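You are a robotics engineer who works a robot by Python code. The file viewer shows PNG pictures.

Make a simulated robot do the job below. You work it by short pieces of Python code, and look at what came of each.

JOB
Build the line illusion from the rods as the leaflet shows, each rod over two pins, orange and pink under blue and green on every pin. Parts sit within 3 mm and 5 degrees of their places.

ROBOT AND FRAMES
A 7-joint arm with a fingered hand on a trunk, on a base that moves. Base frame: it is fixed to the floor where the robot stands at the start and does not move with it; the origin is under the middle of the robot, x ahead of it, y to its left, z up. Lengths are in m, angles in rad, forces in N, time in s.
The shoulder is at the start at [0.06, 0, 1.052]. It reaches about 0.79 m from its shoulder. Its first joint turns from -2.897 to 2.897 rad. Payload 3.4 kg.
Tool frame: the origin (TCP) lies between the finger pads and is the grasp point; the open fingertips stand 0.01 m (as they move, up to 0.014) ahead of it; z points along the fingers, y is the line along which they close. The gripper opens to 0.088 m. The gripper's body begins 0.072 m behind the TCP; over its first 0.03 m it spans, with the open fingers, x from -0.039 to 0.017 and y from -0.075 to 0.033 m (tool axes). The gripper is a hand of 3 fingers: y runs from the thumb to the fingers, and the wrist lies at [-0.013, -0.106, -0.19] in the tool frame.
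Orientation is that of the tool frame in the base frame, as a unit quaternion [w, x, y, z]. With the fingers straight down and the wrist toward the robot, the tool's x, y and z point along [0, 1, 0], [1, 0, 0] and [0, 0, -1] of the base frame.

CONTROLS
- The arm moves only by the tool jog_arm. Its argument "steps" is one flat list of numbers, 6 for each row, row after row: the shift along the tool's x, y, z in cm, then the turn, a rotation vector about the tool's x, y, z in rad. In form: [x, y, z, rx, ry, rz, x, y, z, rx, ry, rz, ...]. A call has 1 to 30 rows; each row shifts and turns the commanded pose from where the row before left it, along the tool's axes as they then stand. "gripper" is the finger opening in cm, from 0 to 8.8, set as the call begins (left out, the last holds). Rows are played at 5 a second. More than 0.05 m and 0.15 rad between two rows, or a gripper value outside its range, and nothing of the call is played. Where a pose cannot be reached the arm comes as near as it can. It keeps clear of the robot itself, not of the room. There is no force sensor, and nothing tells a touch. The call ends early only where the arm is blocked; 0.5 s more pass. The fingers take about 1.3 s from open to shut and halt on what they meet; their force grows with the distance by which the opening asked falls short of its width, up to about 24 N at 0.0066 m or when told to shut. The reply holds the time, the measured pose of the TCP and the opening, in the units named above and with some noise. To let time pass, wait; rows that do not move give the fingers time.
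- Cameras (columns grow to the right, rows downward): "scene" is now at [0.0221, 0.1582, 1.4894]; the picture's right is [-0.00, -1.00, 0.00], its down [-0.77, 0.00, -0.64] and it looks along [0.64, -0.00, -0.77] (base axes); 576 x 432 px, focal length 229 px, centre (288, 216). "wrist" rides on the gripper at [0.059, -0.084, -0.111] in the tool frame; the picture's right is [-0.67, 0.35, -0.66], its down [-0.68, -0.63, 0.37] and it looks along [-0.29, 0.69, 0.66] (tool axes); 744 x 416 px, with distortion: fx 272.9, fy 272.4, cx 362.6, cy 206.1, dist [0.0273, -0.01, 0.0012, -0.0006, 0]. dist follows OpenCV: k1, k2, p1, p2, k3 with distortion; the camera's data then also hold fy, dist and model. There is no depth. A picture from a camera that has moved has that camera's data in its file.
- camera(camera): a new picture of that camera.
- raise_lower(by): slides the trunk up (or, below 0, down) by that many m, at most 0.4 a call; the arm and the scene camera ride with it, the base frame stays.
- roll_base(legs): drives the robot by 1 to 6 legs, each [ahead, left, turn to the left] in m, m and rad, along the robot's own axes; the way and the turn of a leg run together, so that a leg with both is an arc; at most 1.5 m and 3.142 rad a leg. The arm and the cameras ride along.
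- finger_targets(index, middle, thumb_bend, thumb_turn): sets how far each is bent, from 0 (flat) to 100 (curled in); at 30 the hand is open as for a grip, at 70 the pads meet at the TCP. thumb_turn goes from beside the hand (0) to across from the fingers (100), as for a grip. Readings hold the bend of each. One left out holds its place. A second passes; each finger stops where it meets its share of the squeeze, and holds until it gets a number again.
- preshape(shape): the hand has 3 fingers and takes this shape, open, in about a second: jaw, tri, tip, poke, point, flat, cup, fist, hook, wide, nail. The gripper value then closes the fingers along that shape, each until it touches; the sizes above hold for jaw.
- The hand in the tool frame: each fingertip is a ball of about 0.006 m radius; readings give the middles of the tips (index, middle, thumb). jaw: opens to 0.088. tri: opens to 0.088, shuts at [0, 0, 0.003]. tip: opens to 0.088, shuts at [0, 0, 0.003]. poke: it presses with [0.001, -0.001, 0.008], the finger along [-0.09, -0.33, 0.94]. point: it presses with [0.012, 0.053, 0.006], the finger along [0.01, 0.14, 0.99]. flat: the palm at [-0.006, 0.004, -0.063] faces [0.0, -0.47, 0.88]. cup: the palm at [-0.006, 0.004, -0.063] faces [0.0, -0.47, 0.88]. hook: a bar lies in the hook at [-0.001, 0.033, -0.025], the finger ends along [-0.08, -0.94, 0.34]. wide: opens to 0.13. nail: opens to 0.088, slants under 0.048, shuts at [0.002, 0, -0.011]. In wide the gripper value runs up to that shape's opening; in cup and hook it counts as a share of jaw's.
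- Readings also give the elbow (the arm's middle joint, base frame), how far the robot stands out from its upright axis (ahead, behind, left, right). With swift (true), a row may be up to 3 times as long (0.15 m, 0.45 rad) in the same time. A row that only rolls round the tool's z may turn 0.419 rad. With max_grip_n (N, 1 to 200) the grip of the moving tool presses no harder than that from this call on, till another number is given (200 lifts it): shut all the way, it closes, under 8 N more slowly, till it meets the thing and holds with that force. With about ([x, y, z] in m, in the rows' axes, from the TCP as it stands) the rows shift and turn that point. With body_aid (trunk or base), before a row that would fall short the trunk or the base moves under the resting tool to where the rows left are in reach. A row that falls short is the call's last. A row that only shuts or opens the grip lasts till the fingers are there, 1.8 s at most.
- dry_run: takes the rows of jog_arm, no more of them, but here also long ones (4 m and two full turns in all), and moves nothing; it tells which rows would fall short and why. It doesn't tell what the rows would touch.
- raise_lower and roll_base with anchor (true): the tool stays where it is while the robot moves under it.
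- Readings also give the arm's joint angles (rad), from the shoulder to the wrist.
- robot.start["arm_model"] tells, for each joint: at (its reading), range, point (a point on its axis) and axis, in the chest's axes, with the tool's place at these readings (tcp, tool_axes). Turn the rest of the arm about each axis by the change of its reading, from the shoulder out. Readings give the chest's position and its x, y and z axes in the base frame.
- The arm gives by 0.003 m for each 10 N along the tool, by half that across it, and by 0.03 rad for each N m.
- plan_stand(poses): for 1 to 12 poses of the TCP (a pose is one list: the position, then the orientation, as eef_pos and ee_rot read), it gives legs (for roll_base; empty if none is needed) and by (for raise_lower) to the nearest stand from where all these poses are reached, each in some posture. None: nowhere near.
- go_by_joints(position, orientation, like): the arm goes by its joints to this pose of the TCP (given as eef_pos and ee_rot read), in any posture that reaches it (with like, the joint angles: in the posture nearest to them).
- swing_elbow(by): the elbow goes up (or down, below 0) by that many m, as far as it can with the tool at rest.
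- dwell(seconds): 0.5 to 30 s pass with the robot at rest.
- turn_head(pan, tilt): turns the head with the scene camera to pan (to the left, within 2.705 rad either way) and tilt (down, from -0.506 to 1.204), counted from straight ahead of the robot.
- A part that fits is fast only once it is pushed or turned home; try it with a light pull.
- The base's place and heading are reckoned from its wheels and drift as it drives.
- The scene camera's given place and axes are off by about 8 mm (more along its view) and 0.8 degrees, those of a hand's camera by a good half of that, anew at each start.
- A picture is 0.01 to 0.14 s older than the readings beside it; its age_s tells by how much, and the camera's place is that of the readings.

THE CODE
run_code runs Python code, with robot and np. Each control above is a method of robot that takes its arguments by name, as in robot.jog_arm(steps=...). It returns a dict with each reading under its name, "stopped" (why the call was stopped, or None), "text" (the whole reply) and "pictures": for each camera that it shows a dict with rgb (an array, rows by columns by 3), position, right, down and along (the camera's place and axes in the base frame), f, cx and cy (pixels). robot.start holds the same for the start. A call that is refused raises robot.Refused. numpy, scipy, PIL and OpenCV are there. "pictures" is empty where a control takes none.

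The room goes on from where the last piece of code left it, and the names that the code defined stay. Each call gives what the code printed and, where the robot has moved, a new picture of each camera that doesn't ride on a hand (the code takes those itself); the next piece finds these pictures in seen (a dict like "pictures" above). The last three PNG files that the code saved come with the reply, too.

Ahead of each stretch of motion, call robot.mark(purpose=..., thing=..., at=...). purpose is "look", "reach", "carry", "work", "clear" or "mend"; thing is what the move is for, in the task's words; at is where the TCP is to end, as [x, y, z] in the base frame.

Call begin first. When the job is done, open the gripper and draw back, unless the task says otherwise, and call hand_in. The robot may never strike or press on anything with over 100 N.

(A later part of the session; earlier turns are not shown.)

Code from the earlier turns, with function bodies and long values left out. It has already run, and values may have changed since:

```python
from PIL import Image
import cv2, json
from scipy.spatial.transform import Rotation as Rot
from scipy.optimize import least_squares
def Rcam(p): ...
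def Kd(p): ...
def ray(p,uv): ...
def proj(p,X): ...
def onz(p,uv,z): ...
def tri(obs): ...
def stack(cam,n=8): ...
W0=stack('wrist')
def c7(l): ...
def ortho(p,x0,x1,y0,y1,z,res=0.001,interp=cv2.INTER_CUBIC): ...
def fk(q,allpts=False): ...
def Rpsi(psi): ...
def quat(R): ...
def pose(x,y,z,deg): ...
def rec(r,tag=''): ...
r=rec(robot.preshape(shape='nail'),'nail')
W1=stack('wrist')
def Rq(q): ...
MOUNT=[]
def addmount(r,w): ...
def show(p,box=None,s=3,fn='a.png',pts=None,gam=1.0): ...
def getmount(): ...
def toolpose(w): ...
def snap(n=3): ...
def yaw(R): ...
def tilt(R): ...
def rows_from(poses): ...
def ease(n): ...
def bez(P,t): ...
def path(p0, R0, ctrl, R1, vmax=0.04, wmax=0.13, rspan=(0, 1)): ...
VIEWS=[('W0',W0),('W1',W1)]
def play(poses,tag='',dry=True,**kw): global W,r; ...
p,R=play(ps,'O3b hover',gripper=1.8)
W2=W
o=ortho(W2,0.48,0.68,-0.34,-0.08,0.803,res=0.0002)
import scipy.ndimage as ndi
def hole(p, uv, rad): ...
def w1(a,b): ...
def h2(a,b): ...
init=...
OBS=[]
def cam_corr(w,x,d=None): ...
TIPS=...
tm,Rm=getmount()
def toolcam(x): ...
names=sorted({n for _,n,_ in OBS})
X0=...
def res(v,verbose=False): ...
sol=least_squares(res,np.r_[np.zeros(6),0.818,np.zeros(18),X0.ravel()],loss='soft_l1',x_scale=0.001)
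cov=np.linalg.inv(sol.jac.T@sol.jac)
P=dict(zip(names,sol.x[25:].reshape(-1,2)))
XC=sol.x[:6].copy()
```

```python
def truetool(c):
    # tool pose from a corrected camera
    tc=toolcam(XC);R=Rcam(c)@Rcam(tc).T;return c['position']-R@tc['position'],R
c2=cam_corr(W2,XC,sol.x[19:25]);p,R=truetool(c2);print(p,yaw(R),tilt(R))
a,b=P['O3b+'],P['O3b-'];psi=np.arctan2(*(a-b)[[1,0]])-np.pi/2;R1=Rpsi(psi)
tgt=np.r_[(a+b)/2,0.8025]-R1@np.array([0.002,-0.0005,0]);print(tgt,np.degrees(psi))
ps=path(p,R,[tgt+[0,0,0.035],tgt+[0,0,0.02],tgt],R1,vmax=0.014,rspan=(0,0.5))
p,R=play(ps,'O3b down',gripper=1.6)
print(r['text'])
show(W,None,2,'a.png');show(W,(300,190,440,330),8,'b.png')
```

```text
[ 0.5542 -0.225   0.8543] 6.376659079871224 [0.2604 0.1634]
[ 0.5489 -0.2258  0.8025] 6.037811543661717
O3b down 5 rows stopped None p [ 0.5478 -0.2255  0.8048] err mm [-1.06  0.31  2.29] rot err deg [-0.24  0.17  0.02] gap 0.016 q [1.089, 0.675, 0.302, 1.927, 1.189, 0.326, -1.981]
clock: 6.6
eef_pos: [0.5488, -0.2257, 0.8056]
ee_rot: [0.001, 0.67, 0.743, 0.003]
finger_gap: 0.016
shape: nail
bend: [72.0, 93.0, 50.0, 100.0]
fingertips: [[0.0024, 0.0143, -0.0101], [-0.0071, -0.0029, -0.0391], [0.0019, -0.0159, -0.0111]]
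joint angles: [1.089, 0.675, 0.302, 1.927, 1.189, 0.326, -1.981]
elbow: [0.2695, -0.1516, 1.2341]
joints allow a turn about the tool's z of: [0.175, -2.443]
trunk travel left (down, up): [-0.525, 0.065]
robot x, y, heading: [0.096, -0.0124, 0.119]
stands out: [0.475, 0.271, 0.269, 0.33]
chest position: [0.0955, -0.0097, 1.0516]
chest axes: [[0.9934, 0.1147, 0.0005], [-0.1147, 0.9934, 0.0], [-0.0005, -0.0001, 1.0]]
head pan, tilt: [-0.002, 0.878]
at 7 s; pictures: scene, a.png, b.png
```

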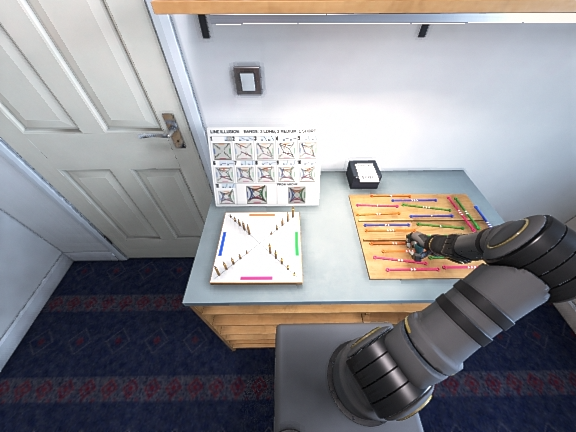

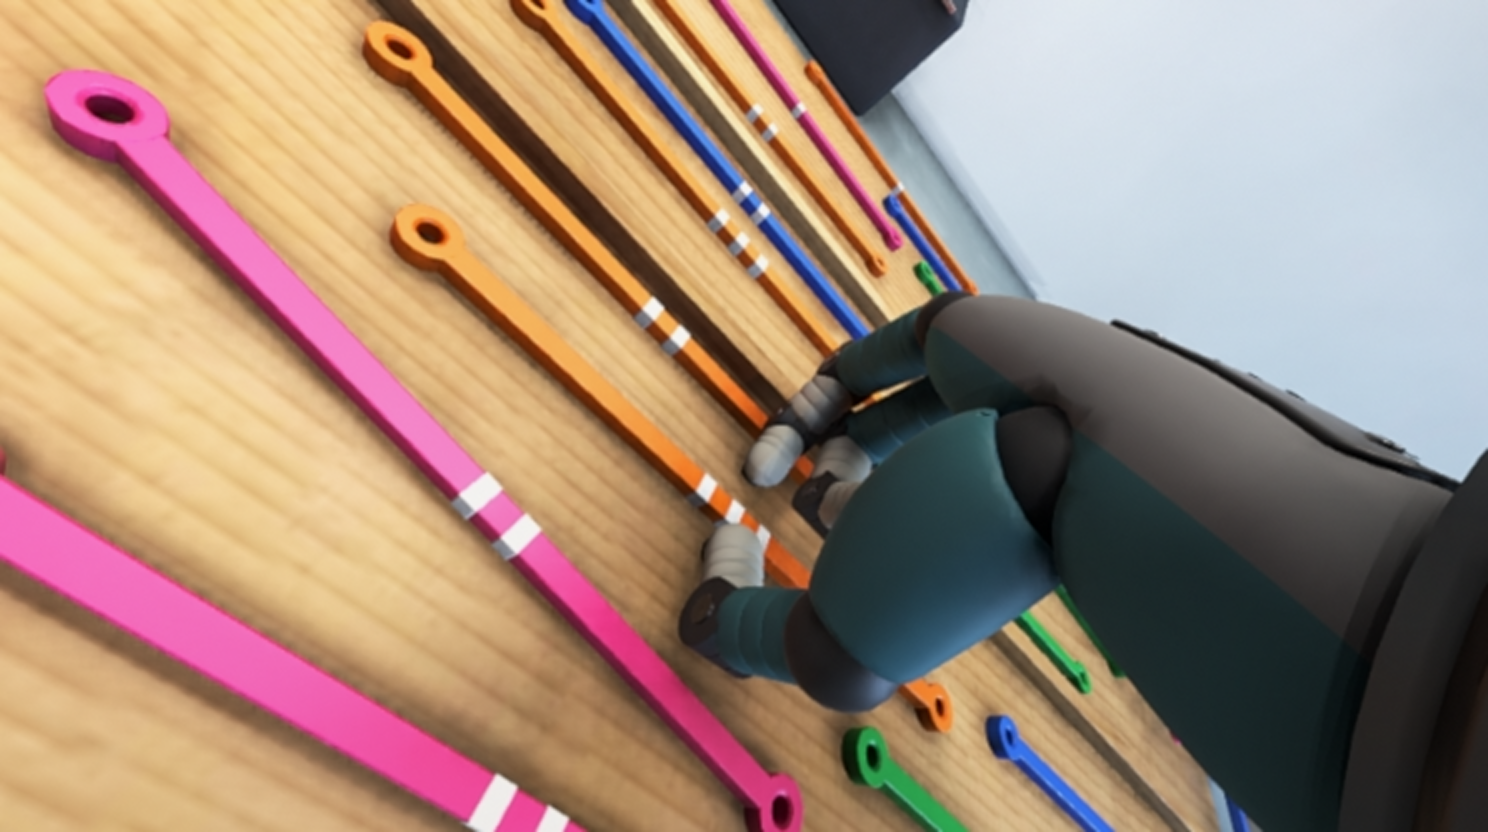

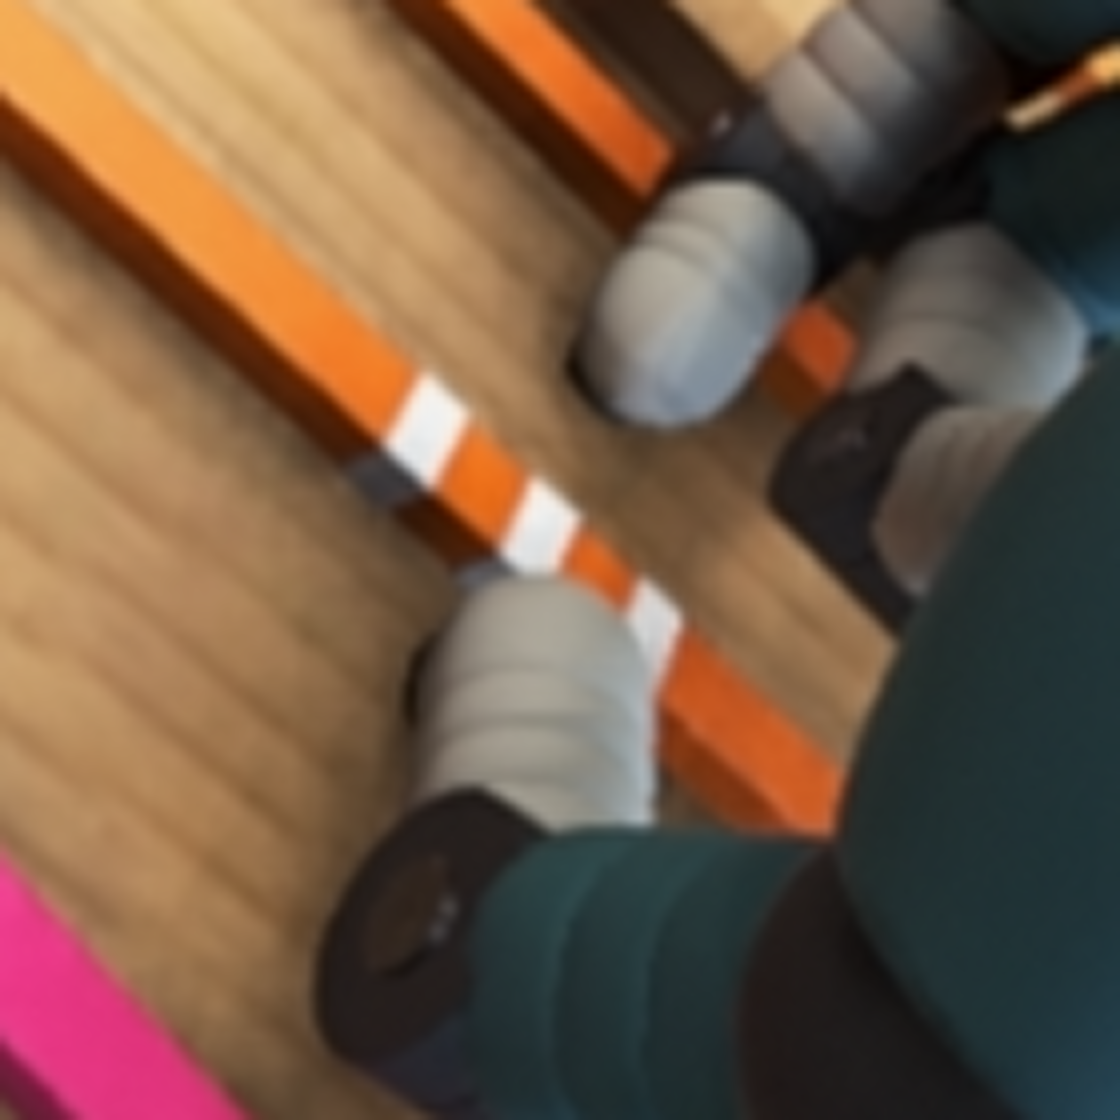

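```python
W3=W
HANDPOLY=np.array([(370,225),(385,200),(415,170),(480,140),(560,150),(744,215),(744,416),(605,416),(525,305),(452,345),(440,360),(405,358),(385,345),(360,342),(335,318),(340,295),(347,265),(362,255)],np.int32)
def inhand(uv,m=0): return cv2.pointPolygonTest(HANDPOLY,(float(uv[0]),float(uv[1])),True)>-m
def find_holes(c,pts,tol=6,maxd=0.42):
    out={}
    for n,X in pts.items():
        X=np.array(X);d=np.linalg.norm(X-c['position'])
        if d>maxd or (X-c['position'])@c['along']<0.55*d: continue
        uv=proj(c,X)[0];rad=max(2.5,0.0062*273/d)
        if not(rad<uv[0]<744-rad and rad<uv[1]<416-rad) or inhand(uv,rad*0.4): continue
        if (c['position'][2]-X[2])/d<0.42: continue
        h=hole(c,uv,rad)
        if h is not None and np.linalg.norm(h-uv)<tol: out[n]=h
    return out
ZR=sol.x[6]
c3=cam_corr(W3,XC)
f=find_holes(c3,{n:np.r_[v,ZR] for n,v in P.items()});print({n:(h-proj(c3,np.r_[P[n],ZR])[0]).round(1) for n,h in f.items()})
OBS+=[(3,n,h) for n,h in f.items()]
def res(v,verbose=False):
    x=v[:6];z=v[6];D=v[7:31].reshape(4,6);P=v[31:].reshape(-1,2)
    cs=[cam_corr(VIEWS[i][1],x,D[i]) for i in range(4)]
    e=np.array([proj(cs[vi],np.r_[P[names.index(n)],z])[0]-uv for vi,n,uv in OBS])
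    tc=toolcam(x);et=np.array([proj(tc,f)[0]-uv for f,uv in TIPS])
    sig=np.array([[.003,.003,.0005,.001,.001,.004]]+[[.0007]*3+[.001]*3]*3)
    if verbose: print('rms',e.std(),'tips',et.round(1).tolist())
    return np.r_[e.ravel()/0.25,et.ravel()/1.0,(D/sig).ravel(),x[:3]/.004,x[3:]/.008]
sol=least_squares(res,np.r_[sol.x[:25],np.zeros(6),sol.x[25:]],loss='soft_l1',x_scale=0.001)
res(sol.x,True);cov=np.linalg.inv(sol.jac.T@sol.jac)
print('x',sol.x[:6],'z',sol.x[6],'sd',np.sqrt(np.diag(cov))[:7]);print(sol.x[7:31].reshape(4,6))
P=dict(zip(names,sol.x[31:].reshape(-1,2)));XC=sol.x[:6].copy();ZR=sol.x[6]
for i in (2,3):
    p,R=truetool(cam_corr(VIEWS[i][1],XC,sol.x[7+6*i:13+6*i]));print(p,yaw(R),tilt(R))
for n in('O3b+','O3b-'): print(R.T@(np.r_[P[n],ZR]-p))
for m in MOUNT: print(m[0],Rot.from_matrix(m[1]).as_rotvec())
```

```text
{'B2b+': array([-1.,  2.]), 'G3b+': array([-1.5,  3.2]), 'O3b+': array([-5.3,  0.8]), 'O3b-': array([-1.3,  2. ]), 'P2a-': array([-2.6,  3.8])}
rms 0.10219499424148133 tips [[-1.0, 1.0], [-0.6, 3.3], [0.2, -1.3], [0.5, -1.1], [0.7, -0.5]]
x [ 0.0012  0.0044  0.0084 -0.001   0.0032  0.0039] z 0.8105770492294562 sd [0.0008 0.0007 0.0011 0.0033 0.0023 0.0042 0.0013]
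[[-0.0004  0.0013 -0.0002 -0.0002  0.0004  0.0037]
 [ 0.0001 -0.0007  0.0006 -0.0002 -0.0004 -0.0004]
 [-0.0013  0.0009 -0.0003  0.0004  0.0003  0.0007]
 [ 0.0008 -0.0002  0.0002  0.0001 -0.0002 -0.0006]]
[ 0.5532 -0.2246  0.8542] 6.403318565646729 [0.2679 0.1628]
[ 0.5486 -0.2257  0.805 ] 5.984716222395843 [-0.2512  0.1685]
[ 0.0911 -0.0016 -0.0053]
[-0.086  -0.0012 -0.0059]
[ 0.0575 -0.0844 -0.1099] [-0.7248  0.821   2.2853]
[ 0.0587 -0.0841 -0.11  ] [-0.7259  0.8156  2.2854]
[ 0.0579 -0.0819 -0.1098] [-0.7278  0.8163  2.283 ]
[ 0.0581 -0.0844 -0.1092] [-0.724   0.8162  2.2836]
at 7 s; pictures: none, as the robot has not moved
```

```python
r=rec(robot.jog_arm(steps=[0,0,-0.15,0,0,0]+[0]*18,gripper=0,max_grip_n=5),'shut');print(r['text'])
W=snap();addmount(r,W);VIEWS.append(('shut',W));W4=W
show(W,None,2,'a.png');show(W,(300,190,440,330),8,'b.png')
```

```text
clock: 8.0
eef_pos: [0.5489, -0.2253, 0.8064]
ee_rot: [0.001, 0.671, 0.742, 0.003]
finger_gap: 0.0017
shape: nail
bend: [75.0, 95.0, 50.0, 100.0]
fingertips: [[0.0026, 0.0046, -0.0108], [-0.0075, -0.0034, -0.0418], [0.0017, -0.0103, -0.012]]
joint angles: [1.089, 0.672, 0.3, 1.929, 1.185, 0.328, -1.977]
elbow: [0.2706, -0.1537, 1.2365]
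joints allow a turn about the tool's z of: [0.175, -2.443]
trunk travel left (down, up): [-0.525, 0.065]
robot x, y, heading: [0.096, -0.0124, 0.119]
stands out: [0.467, 0.271, 0.269, 0.329]
chest position: [0.0956, -0.0097, 1.0515]
chest axes: [[0.9934, 0.1147, 0.0004], [-0.1147, 0.9934, 0.0001], [-0.0004, -0.0001, 1.0]]
head pan, tilt: [-0.002, 0.878]
at 8 s; pictures: scene, a.png, b.png
```

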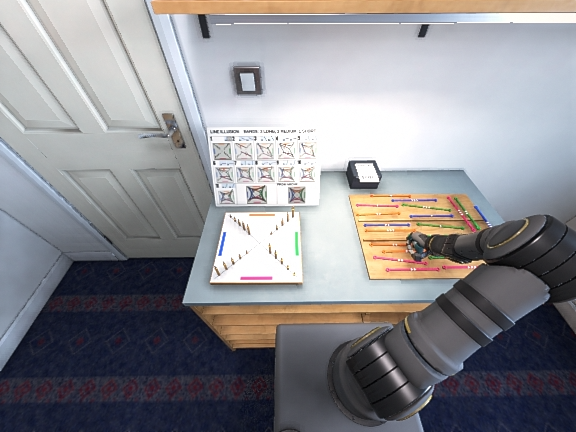

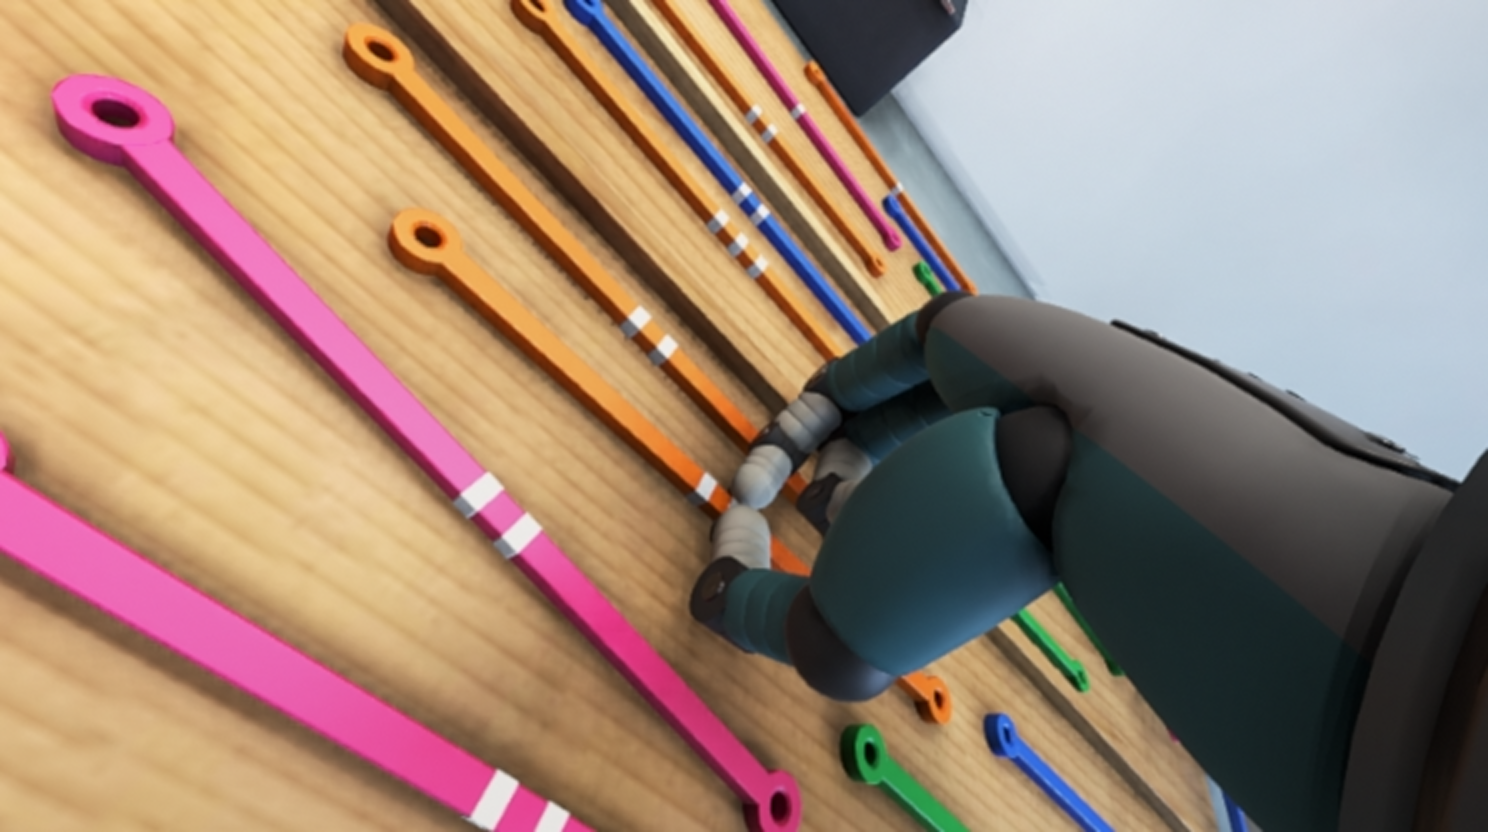

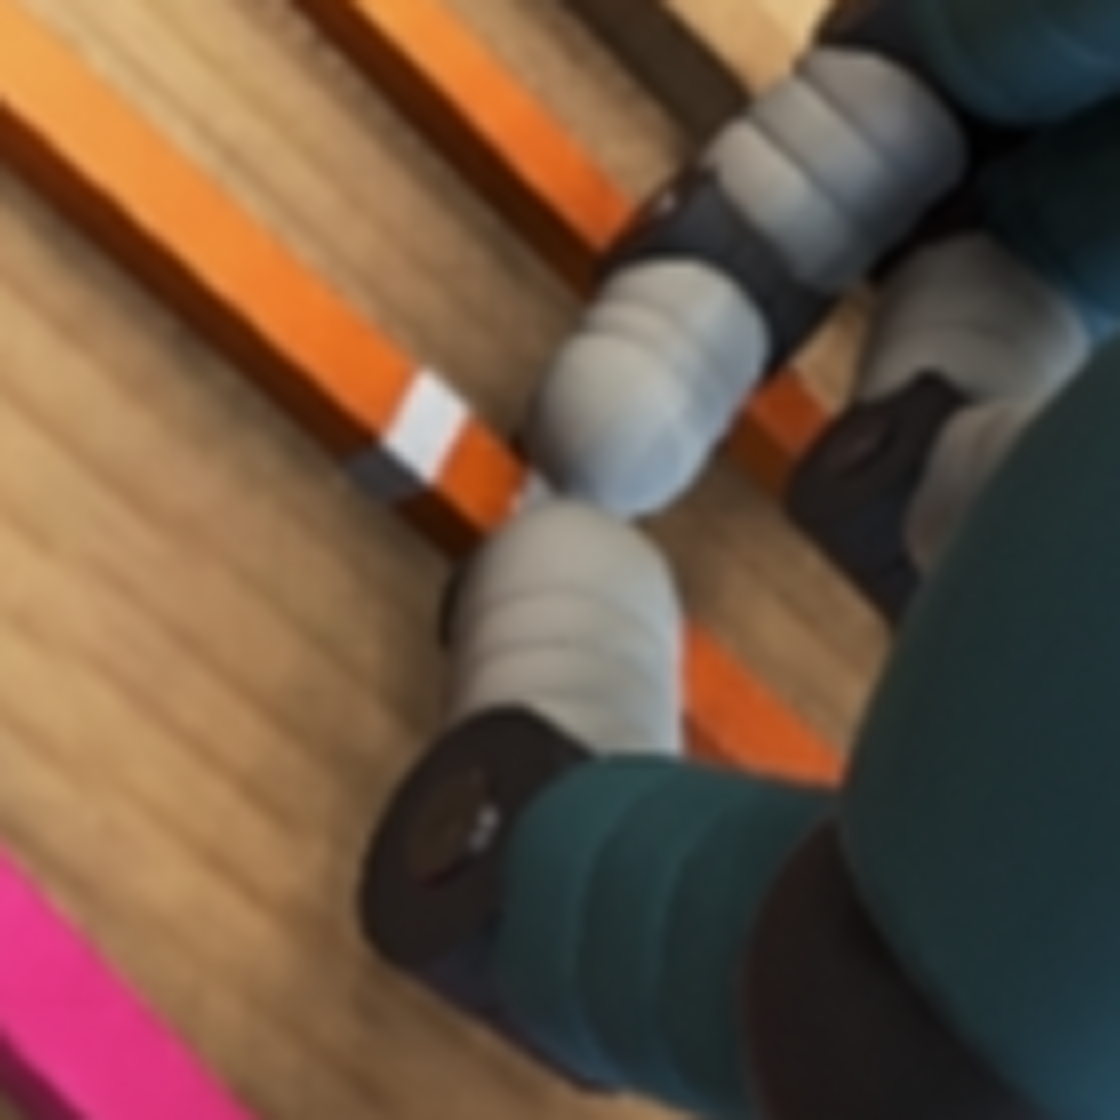

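```python
robot.mark(purpose='carry',thing='long orange rod',at=[0.61,0.34,0.83])
r=rec(robot.jog_arm(steps=[0,0,-0.4,0,0,0]+[0,0,-0.8,0,0,0]*3),'lift');print(r['text'])
W=snap();addmount(r,W);VIEWS.append(('lift',W));W5=W
show(W,None,2,'a.png');show(W,(300,190,500,380),6,'b.png')
```

```text
clock: 9.3
eef_pos: [0.5475, -0.2249, 0.8338]
ee_rot: [0.001, 0.671, 0.742, 0.003]
finger_gap: 0.0017
shape: nail
bend: [75.0, 99.0, 50.0, 100.0]
fingertips: [[0.0026, 0.0046, -0.0108], [-0.0073, -0.0017, -0.0471], [0.0024, -0.0087, -0.0117]]
joint angles: [1.042, 0.579, 0.248, 1.948, 1.112, 0.38, -1.852]
elbow: [0.2631, -0.136, 1.2547]
joints allow a turn about the tool's z of: [0.175, -2.443]
trunk travel left (down, up): [-0.525, 0.065]
robot x, y, heading: [0.096, -0.0124, 0.119]
stands out: [0.467, 0.271, 0.269, 0.327]
chest position: [0.0956, -0.0096, 1.0515]
chest axes: [[0.9934, 0.1147, 0.0004], [-0.1147, 0.9934, 0.0], [-0.0004, 0.0, 1.0]]
head pan, tilt: [-0.002, 0.878]
at 9 s; pictures: scene, a.png, b.png
```

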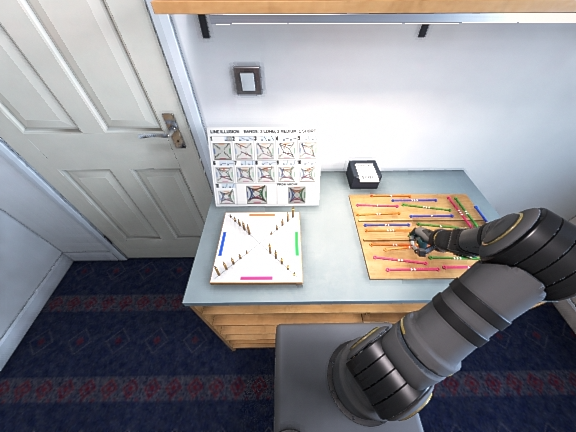

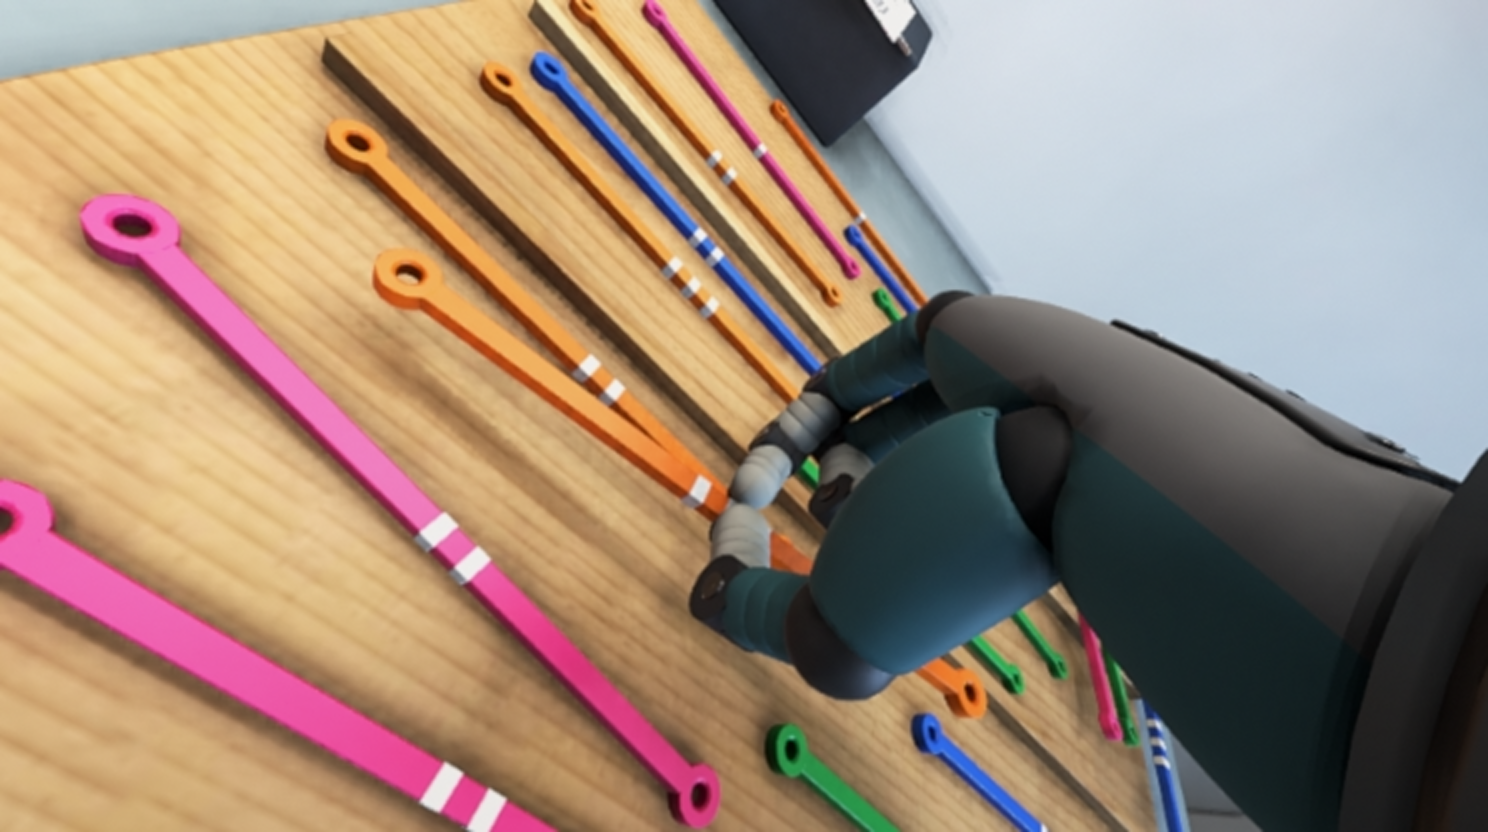

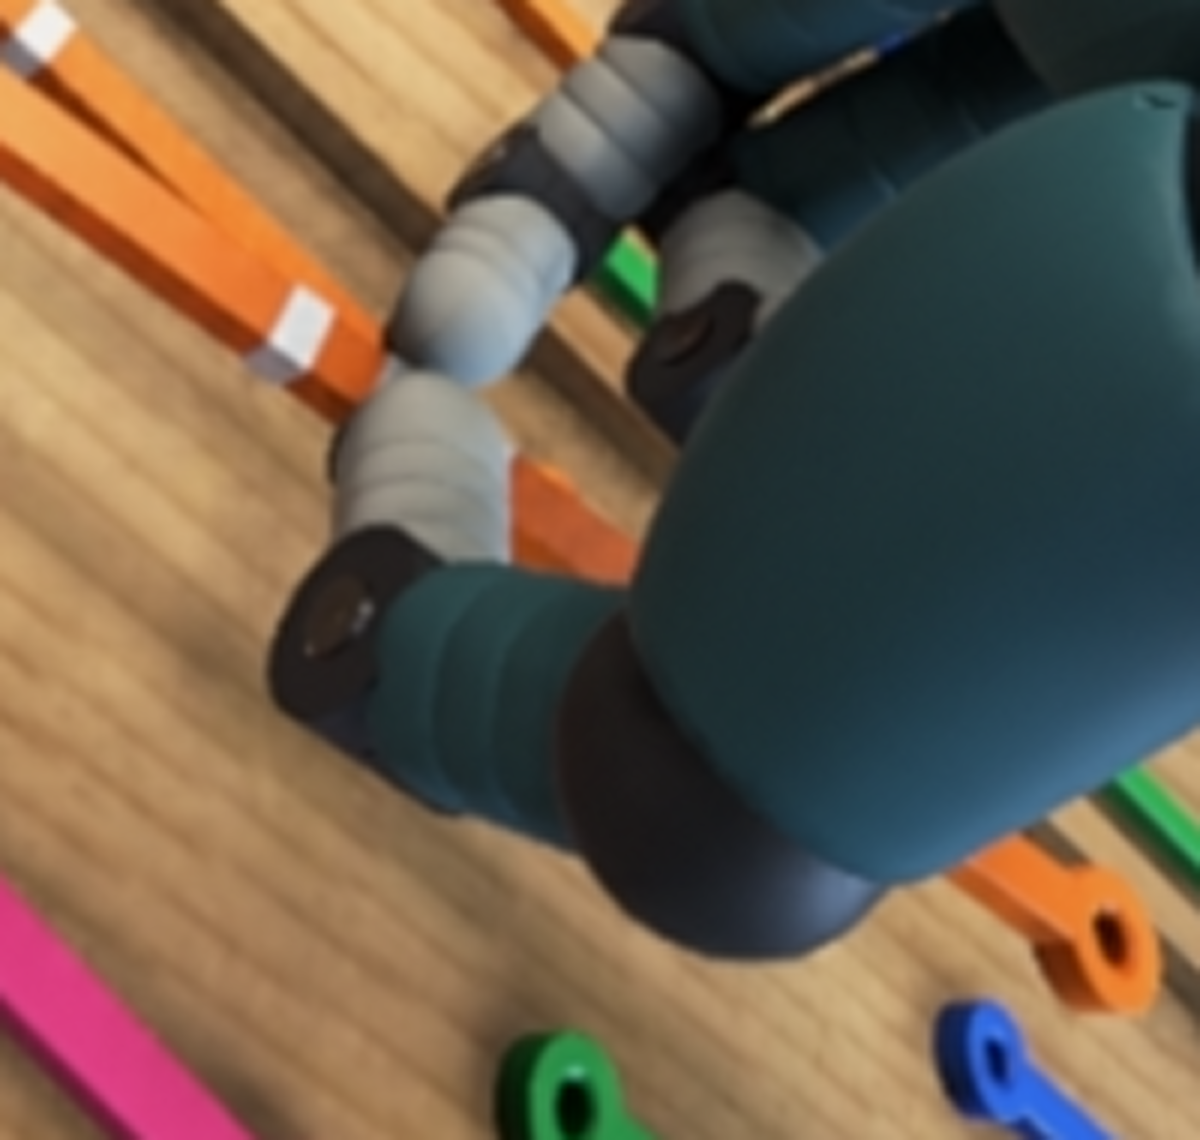

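```python
HANDSHUT=(np.array([(724,492),(742,453),(747,437),(797,389),(803,375),(830,359),(916,309),(933,290),(965,286),(1120,316),(1488,430),(1488,832),(1205,832),(1055,590),(902,677),(890,693),(850,704),(808,697),(785,669),(743,656),(688,618),(686,588),(706,558),(704,533),(716,512)])/2).astype(np.float32)
def outside(uv,poly,m=2.0):
    return np.array([cv2.pointPolygonTest(poly,(float(u),float(v)),True)<-m for u,v in uv])
LEN={3:0.1772,2:0.1635,1:0.1586}
DIM=dict(w=0.006,t=0.004,R=0.006,rh=0.0022,c=0.0008,bw=0.004,pitch=0.010)
def rodmodel(nb,cam,D,L=None):
    # cam: camera position in the rod frame. returns points, tangents, kind
    L=L or LEN[nb];Pt=[];T=[];K=[]
    for x in np.linspace(-L/2+0.009,L/2-0.009,30):
        if abs(x)<0.005*nb: continue
        for s in(-1,1): Pt.append((x,s*D['w']/2,0));T.append((1,0,0));K.append(0)
        if abs(cam[1])>0.03: Pt.append((x,np.sign(cam[1])*D['w']/2,-D['t']));T.append((1,0,0));K.append(1)
    for s in(-1,1):
        cx=s*L/2;dv=np.array([cam[0]-cx,cam[1]]);dv=dv/np.linalg.norm(dv)
        for a in np.radians(np.arange(0,360,12)):
            n=np.array([np.cos(a),np.sin(a)]);t=(-n[1],n[0],0)
            if n[0]*s>-0.72:
                Pt.append((cx+D['R']*n[0],D['R']*n[1],0));T.append(t);K.append(2)
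                if n@dv>0.6 and n[0]*s>-0.4: Pt.append((cx+D['R']*n[0],D['R']*n[1],-D['t']));T.append(t);K.append(3)
            if n@dv<-0.3: Pt.append((cx+D['rh']*n[0],D['rh']*n[1],-D['c']));T.append(t);K.append(4)
    for i in range(nb):
        xb=(i-(nb-1)/2)*D['pitch']
        for s in(-1,1):
            for y in np.linspace(-0.0016,0.0016,6): Pt.append((xb+s*D['bw']/2,y,0));T.append((0,1,0));K.append(5)
    return np.array(Pt),np.array(T,float),np.array(K)
def edges(img,uv,nrm,rng):
    g=np.arange(-rng-1,rng+1.01,0.25)
    U=(uv[:,0,None]+nrm[:,0,None]*g).astype(np.float32);V=(uv[:,1,None]+nrm[:,1,None]*g).astype(np.float32)
    c=cv2.remap(img,U,V,cv2.INTER_CUBIC)
    G=np.linalg.norm(c[:,4:]-c[:,:-4],axis=2);gg=g[2:-2]
    pk=np.zeros_like(G,bool);pk[:,1:-1]=(G[:,1:-1]>=G[:,:-2])&(G[:,1:-1]>G[:,2:])
    sc=np.where(pk,np.sqrt(G)*np.exp(-0.5*(gg/(rng*0.7))**2),0);i=np.clip(sc.argmax(1),1,len(gg)-2);k=np.arange(len(uv))
    a,b,cc=G[k,i-1],G[k,i],G[k,i+1];off=gg[i]+0.25*0.5*(a-cc)/np.minimum(a-2*b+cc,-1e-6)
    return off,np.where(sc.max(1)>0,b,0)
def rodfit(c,nb,p0,R0,poly=None,free=(),prior=(.01,.01,.01,.15,.15,.15),rngs=(3,2,1.5,1.2),D=None,L=None,kinds=(0,1,2,3,4,5)):
    D=dict(D or DIM);D['L']=L or LEN[nb];img=c['rgb'].astype(np.float32);v=np.zeros(6+len(free));D0=dict(D)
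    cam0=R0.T@(c['position']-p0)
    def mod(v):
        d=dict(D0)
        for k,x in zip(free,v[6:]): d[k]=D0[k]+x
        Pt,T,K=rodmodel(nb,cam0,d,d['L']) if free else M0
        R=R0@Rot.from_rotvec(v[3:6]).as_matrix();p=p0+R0@v[:3]
        return Pt@R.T+p,T@R.T,K,p,R,d
    M0=rodmodel(nb,cam0,D0,D0['L'])
    for rng in rngs:
        X,T,K,*_=mod(v);uv=proj(c,X);t=proj(c,X+T*1e-4)-uv;t/=np.linalg.norm(t,axis=1)[:,None];n=np.c_[-t[:,1],t[:,0]]
        ok=(uv[:,0]>4)&(uv[:,0]<c['rgb'].shape[1]-5)&(uv[:,1]>4)&(uv[:,1]<c['rgb'].shape[0]-5)&np.isin(K,kinds)
        if poly is not None: ok&=outside(uv,poly)
        off,st=edges(img,uv,n,rng);ok&=st>8
        tg=uv+n*off[:,None];wt=np.minimum(st/30,1)
        def f(v):
            e=((proj(c,mod(v)[0])-tg)*n).sum(1)[ok]*wt[ok]
            return np.r_[e,v[:6]/np.array(prior)*0.3,v[6:]*30]
        s=least_squares(f,v,loss='cauchy',f_scale=0.25*max(1,rng/1.5),x_scale=np.r_[[.001]*3,[.01]*3,[.001]*len(free)],diff_step=None);v=s.x
    X,T,K,p,R,d=mod(v);e=s.fun[:ok.sum()]
    return dict(p=p,R=R,D=d,uv=proj(c,X)[ok],tg=tg[ok],K=K[ok],e=e,med=np.median(abs(e)),n=ok.sum(),inl=(abs(e)<0.5).mean(),eyes=np.array([p+R[:,0]*d['L']/2,p-R[:,0]*d['L']/2]),J=s.jac)
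def rodframe(a,b,up=(0,0,1)):
    x=(a-b)/np.linalg.norm(a-b);y=np.cross(up,x);y/=np.linalg.norm(y);return (a+b)/2,np.c_[x,y,np.cross(x,y)]
for vi,n in((3,'P2a'),(2,'P2a'),(3,'O3b'),(2,'O3b')):
    c=cam_corr(VIEWS[vi][1],XC,sol.x[7+6*vi:13+6*vi])
    p0,R0=rodframe(np.r_[P[n+'+'],ZR+.0004],np.r_[P[n+'-'],ZR+.0004])
    F=rodfit(c,int(n[1]),p0,R0,HANDPOLY.astype(np.float32),free=('w','t','R','rh','c','bw','pitch'))
    print(vi,n,F['eyes'].round(4).tolist(),'roll',np.degrees(F['R'][2,1]).round(1),{k:round(x*1000,2) for k,x in F['D'].items()},F['med'].round(3),F['n'],F['inl'].round(2))
    if (vi,n)==(3,'O3b'): show(c,(180,90,490,380),5,'a.png',F['uv'])
    if (vi,n)==(3,'P2a'): show(c,(10,20,130,120),10,'b.png',F['uv'])
```

```text
3 P2a [[0.5102, -0.1022, 0.8111], [0.5037, -0.2656, 0.8111]] roll -2.8 {'w': np.float64(5.71), 't': np.float64(5.15), 'R': np.float64(5.97), 'rh': np.float64(2.42), 'c': np.float64(0.67), 'bw': np.float64(4.22), 'pitch': np.float64(10.02), 'L': 163.5} 0.123 159 0.94
2 P2a [[0.5104, -0.1021, 0.8103], [0.5037, -0.2655, 0.8111]] roll -1.2 {'w': np.float64(5.61), 't': np.float64(4.84), 'R': np.float64(5.91), 'rh': np.float64(2.49), 'c': np.float64(0.45), 'bw': np.float64(4.27), 'pitch': np.float64(10.03), 'L': 163.5} 0.136 160 0.94
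3 O3b [[0.5373, -0.1354, 0.8114], [0.5565, -0.3115, 0.8107]] roll 0.1 {'w': np.float64(6.03), 't': np.float64(4.57), 'R': np.float64(6.18), 'rh': np.float64(2.3), 'c': np.float64(0.41), 'bw': np.float64(4.18), 'pitch': np.float64(10.12), 'L': 177.2} 0.096 126 0.98
2 O3b [[0.5377, -0.1353, 0.8106], [0.5562, -0.3115, 0.8108]] roll -0.2 {'w': np.float64(5.59), 't': np.float64(4.55), 'R': np.float64(5.99), 'rh': np.float64(2.58), 'c': np.float64(0.47), 'bw': np.float64(4.32), 'pitch': np.float64(10.04), 'L': 177.2} 0.088 147 0.99
at 9 s; pictures: b.png, a.png
```

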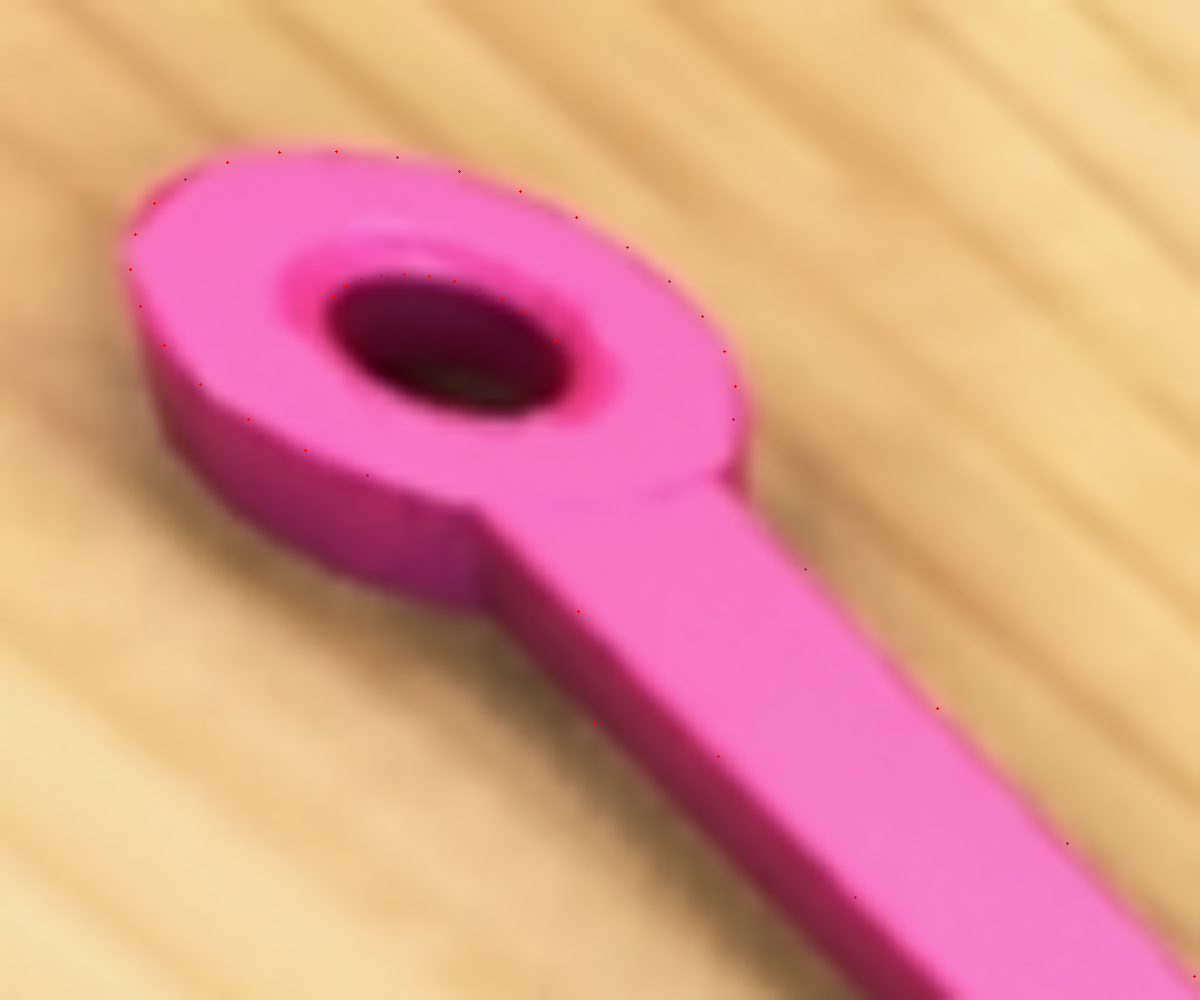

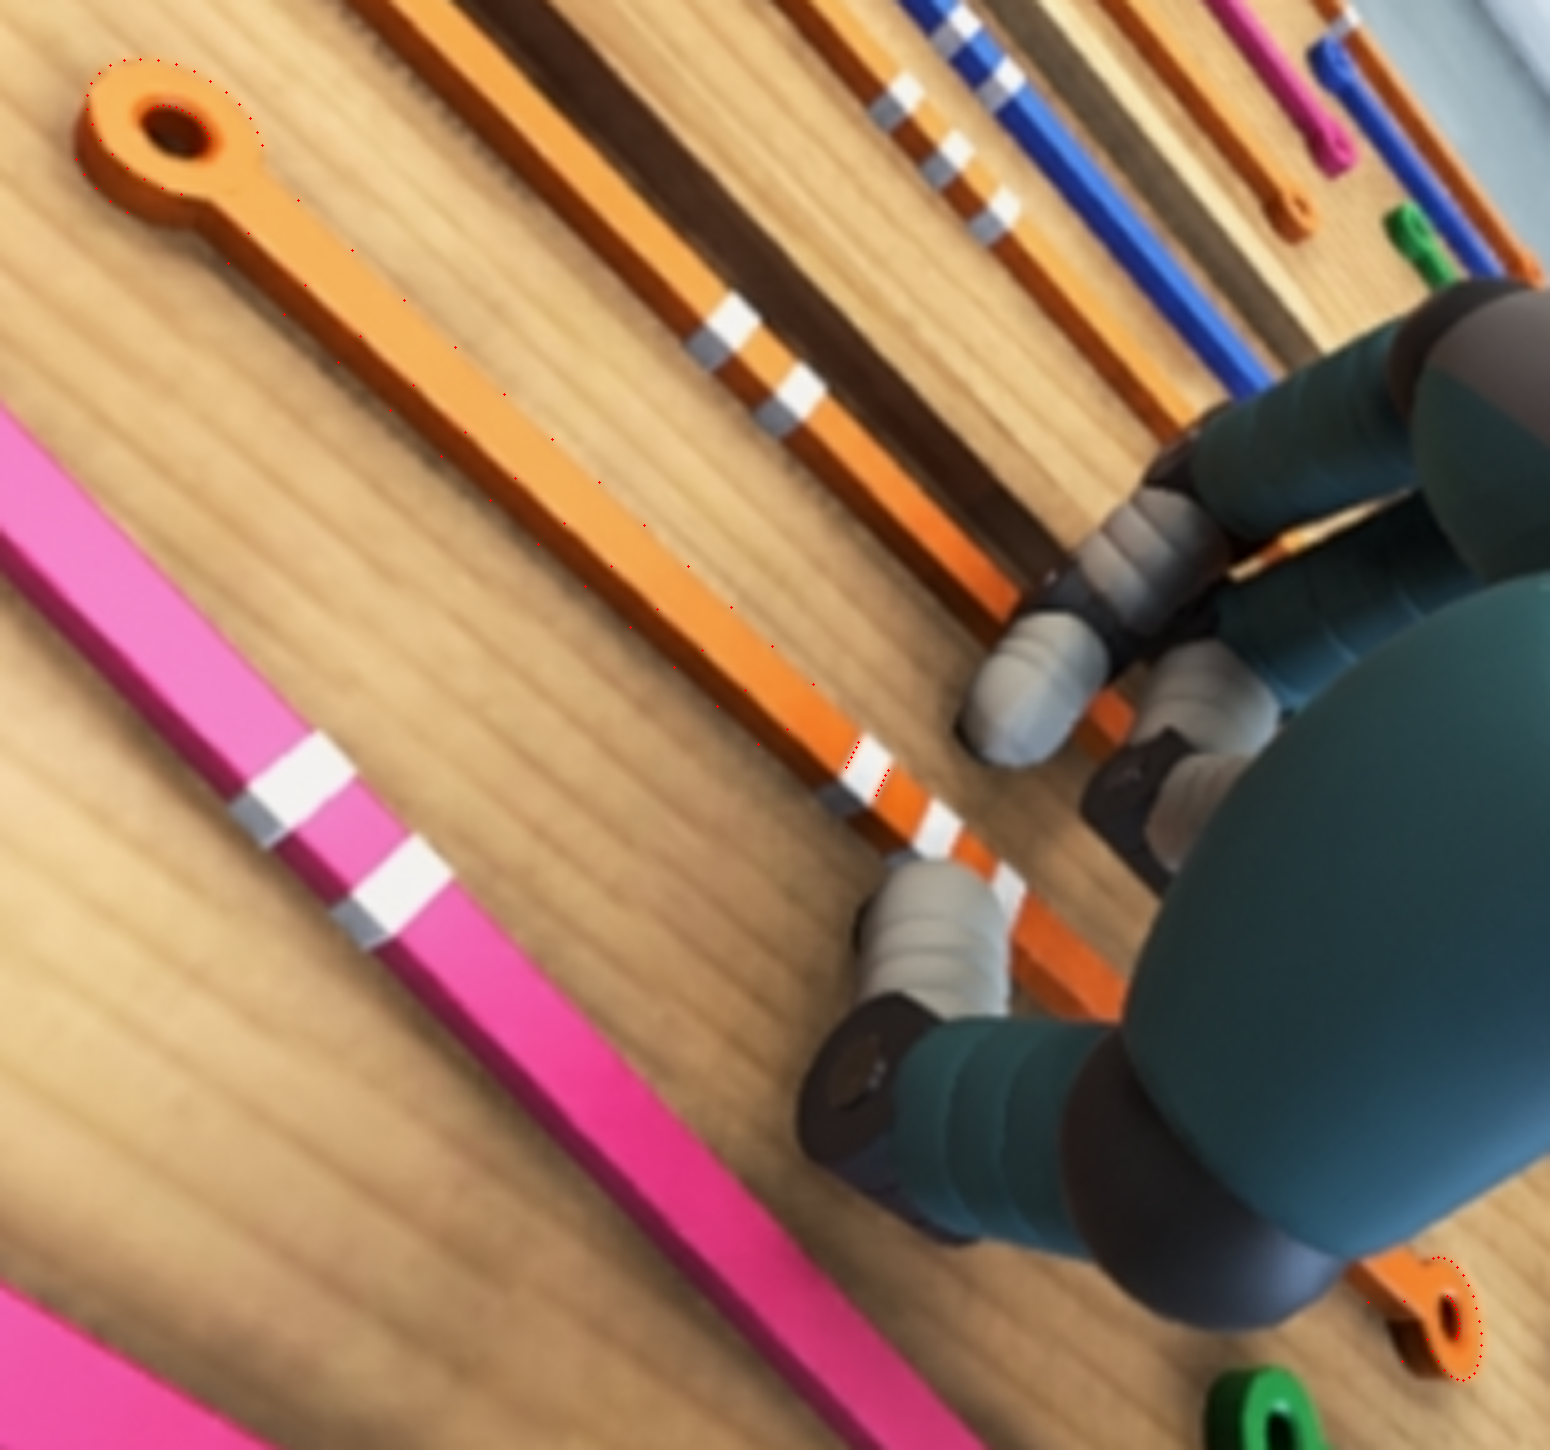

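```python
DIM=dict(w=0.00575,t=0.0047,R=0.006,rh=0.00245,c=0.00055,bw=0.0042,pitch=0.010)
def tcam(w):
    q=toolcam(XC);q['rgb']=w['rgb'];return q
def inhand_init(c,nb,ea,eb):
    ra,rb=ray(c,[ea,eb]);C=c['position']
    def f(v):
        a,b=C+ra*v[0],C+rb*v[1];m=(a+b)/2
        return np.r_[(np.linalg.norm(a-b)-LEN[nb])*10,m-np.array([0.0025,-0.002,-0.007])]
    v=least_squares(f,[0.13,0.19]).x
    return rodframe(C+ra*v[0],C+rb*v[1],(0,0,-1))
def report(F):
    R=F['R'];print('mid',(F['p']*1000).round(2),'eyes',(F['eyes']*1000).round(1).tolist(),'yaw %.2f pitch(+end down) %.2f roll %.1f'%(np.degrees(np.arctan2(R[1,0],R[0,0])),np.degrees(np.arcsin(R[2,0])),np.degrees(np.arcsin(R[2,1]))),'med %.2f n %d inl %.2f'%(F['med'],F['n'],F['inl']))
for w,ea,eb in((W4,h2(428,236),h2(938,698)),(W5,h2(408,272),h2(968,692))):
    c=tcam(w);p0,R0=inhand_init(c,3,hole(c,ea,12),hole(c,eb,9))
    F=rodfit(c,3,p0,R0,HANDSHUT);report(F)
    F=rodfit(c,3,F['p'],F['R'],HANDSHUT);report(F)
show(c,(180,110,500,380),5,'a.png',F['uv'])
```

```text
mid [ 2.33 -0.54 -5.35] eyes [[90.9, -2.1, -5.2], [-86.3, 1.0, -5.5]] yaw -1.00 pitch(+end down) 0.12 roll 1.5 med 0.13 n 128 inl 0.98
mid [ 2.32 -0.5  -5.32] eyes [[90.9, -2.1, -5.1], [-86.3, 1.1, -5.5]] yaw -1.00 pitch(+end down) 0.12 roll 1.5 med 0.11 n 128 inl 0.98
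mid [ 2.58 -0.53 -4.63] eyes [[90.4, -3.3, 6.6], [-85.3, 2.2, -15.9]] yaw -1.81 pitch(+end down) 7.30 roll 3.1 med 0.11 n 128 inl 0.94
mid [ 2.58 -0.54 -4.64] eyes [[90.4, -3.3, 6.6], [-85.3, 2.2, -15.9]] yaw -1.80 pitch(+end down) 7.31 roll 3.2 med 0.12 n 128 inl 0.95
at 9 s; pictures: a.png
```

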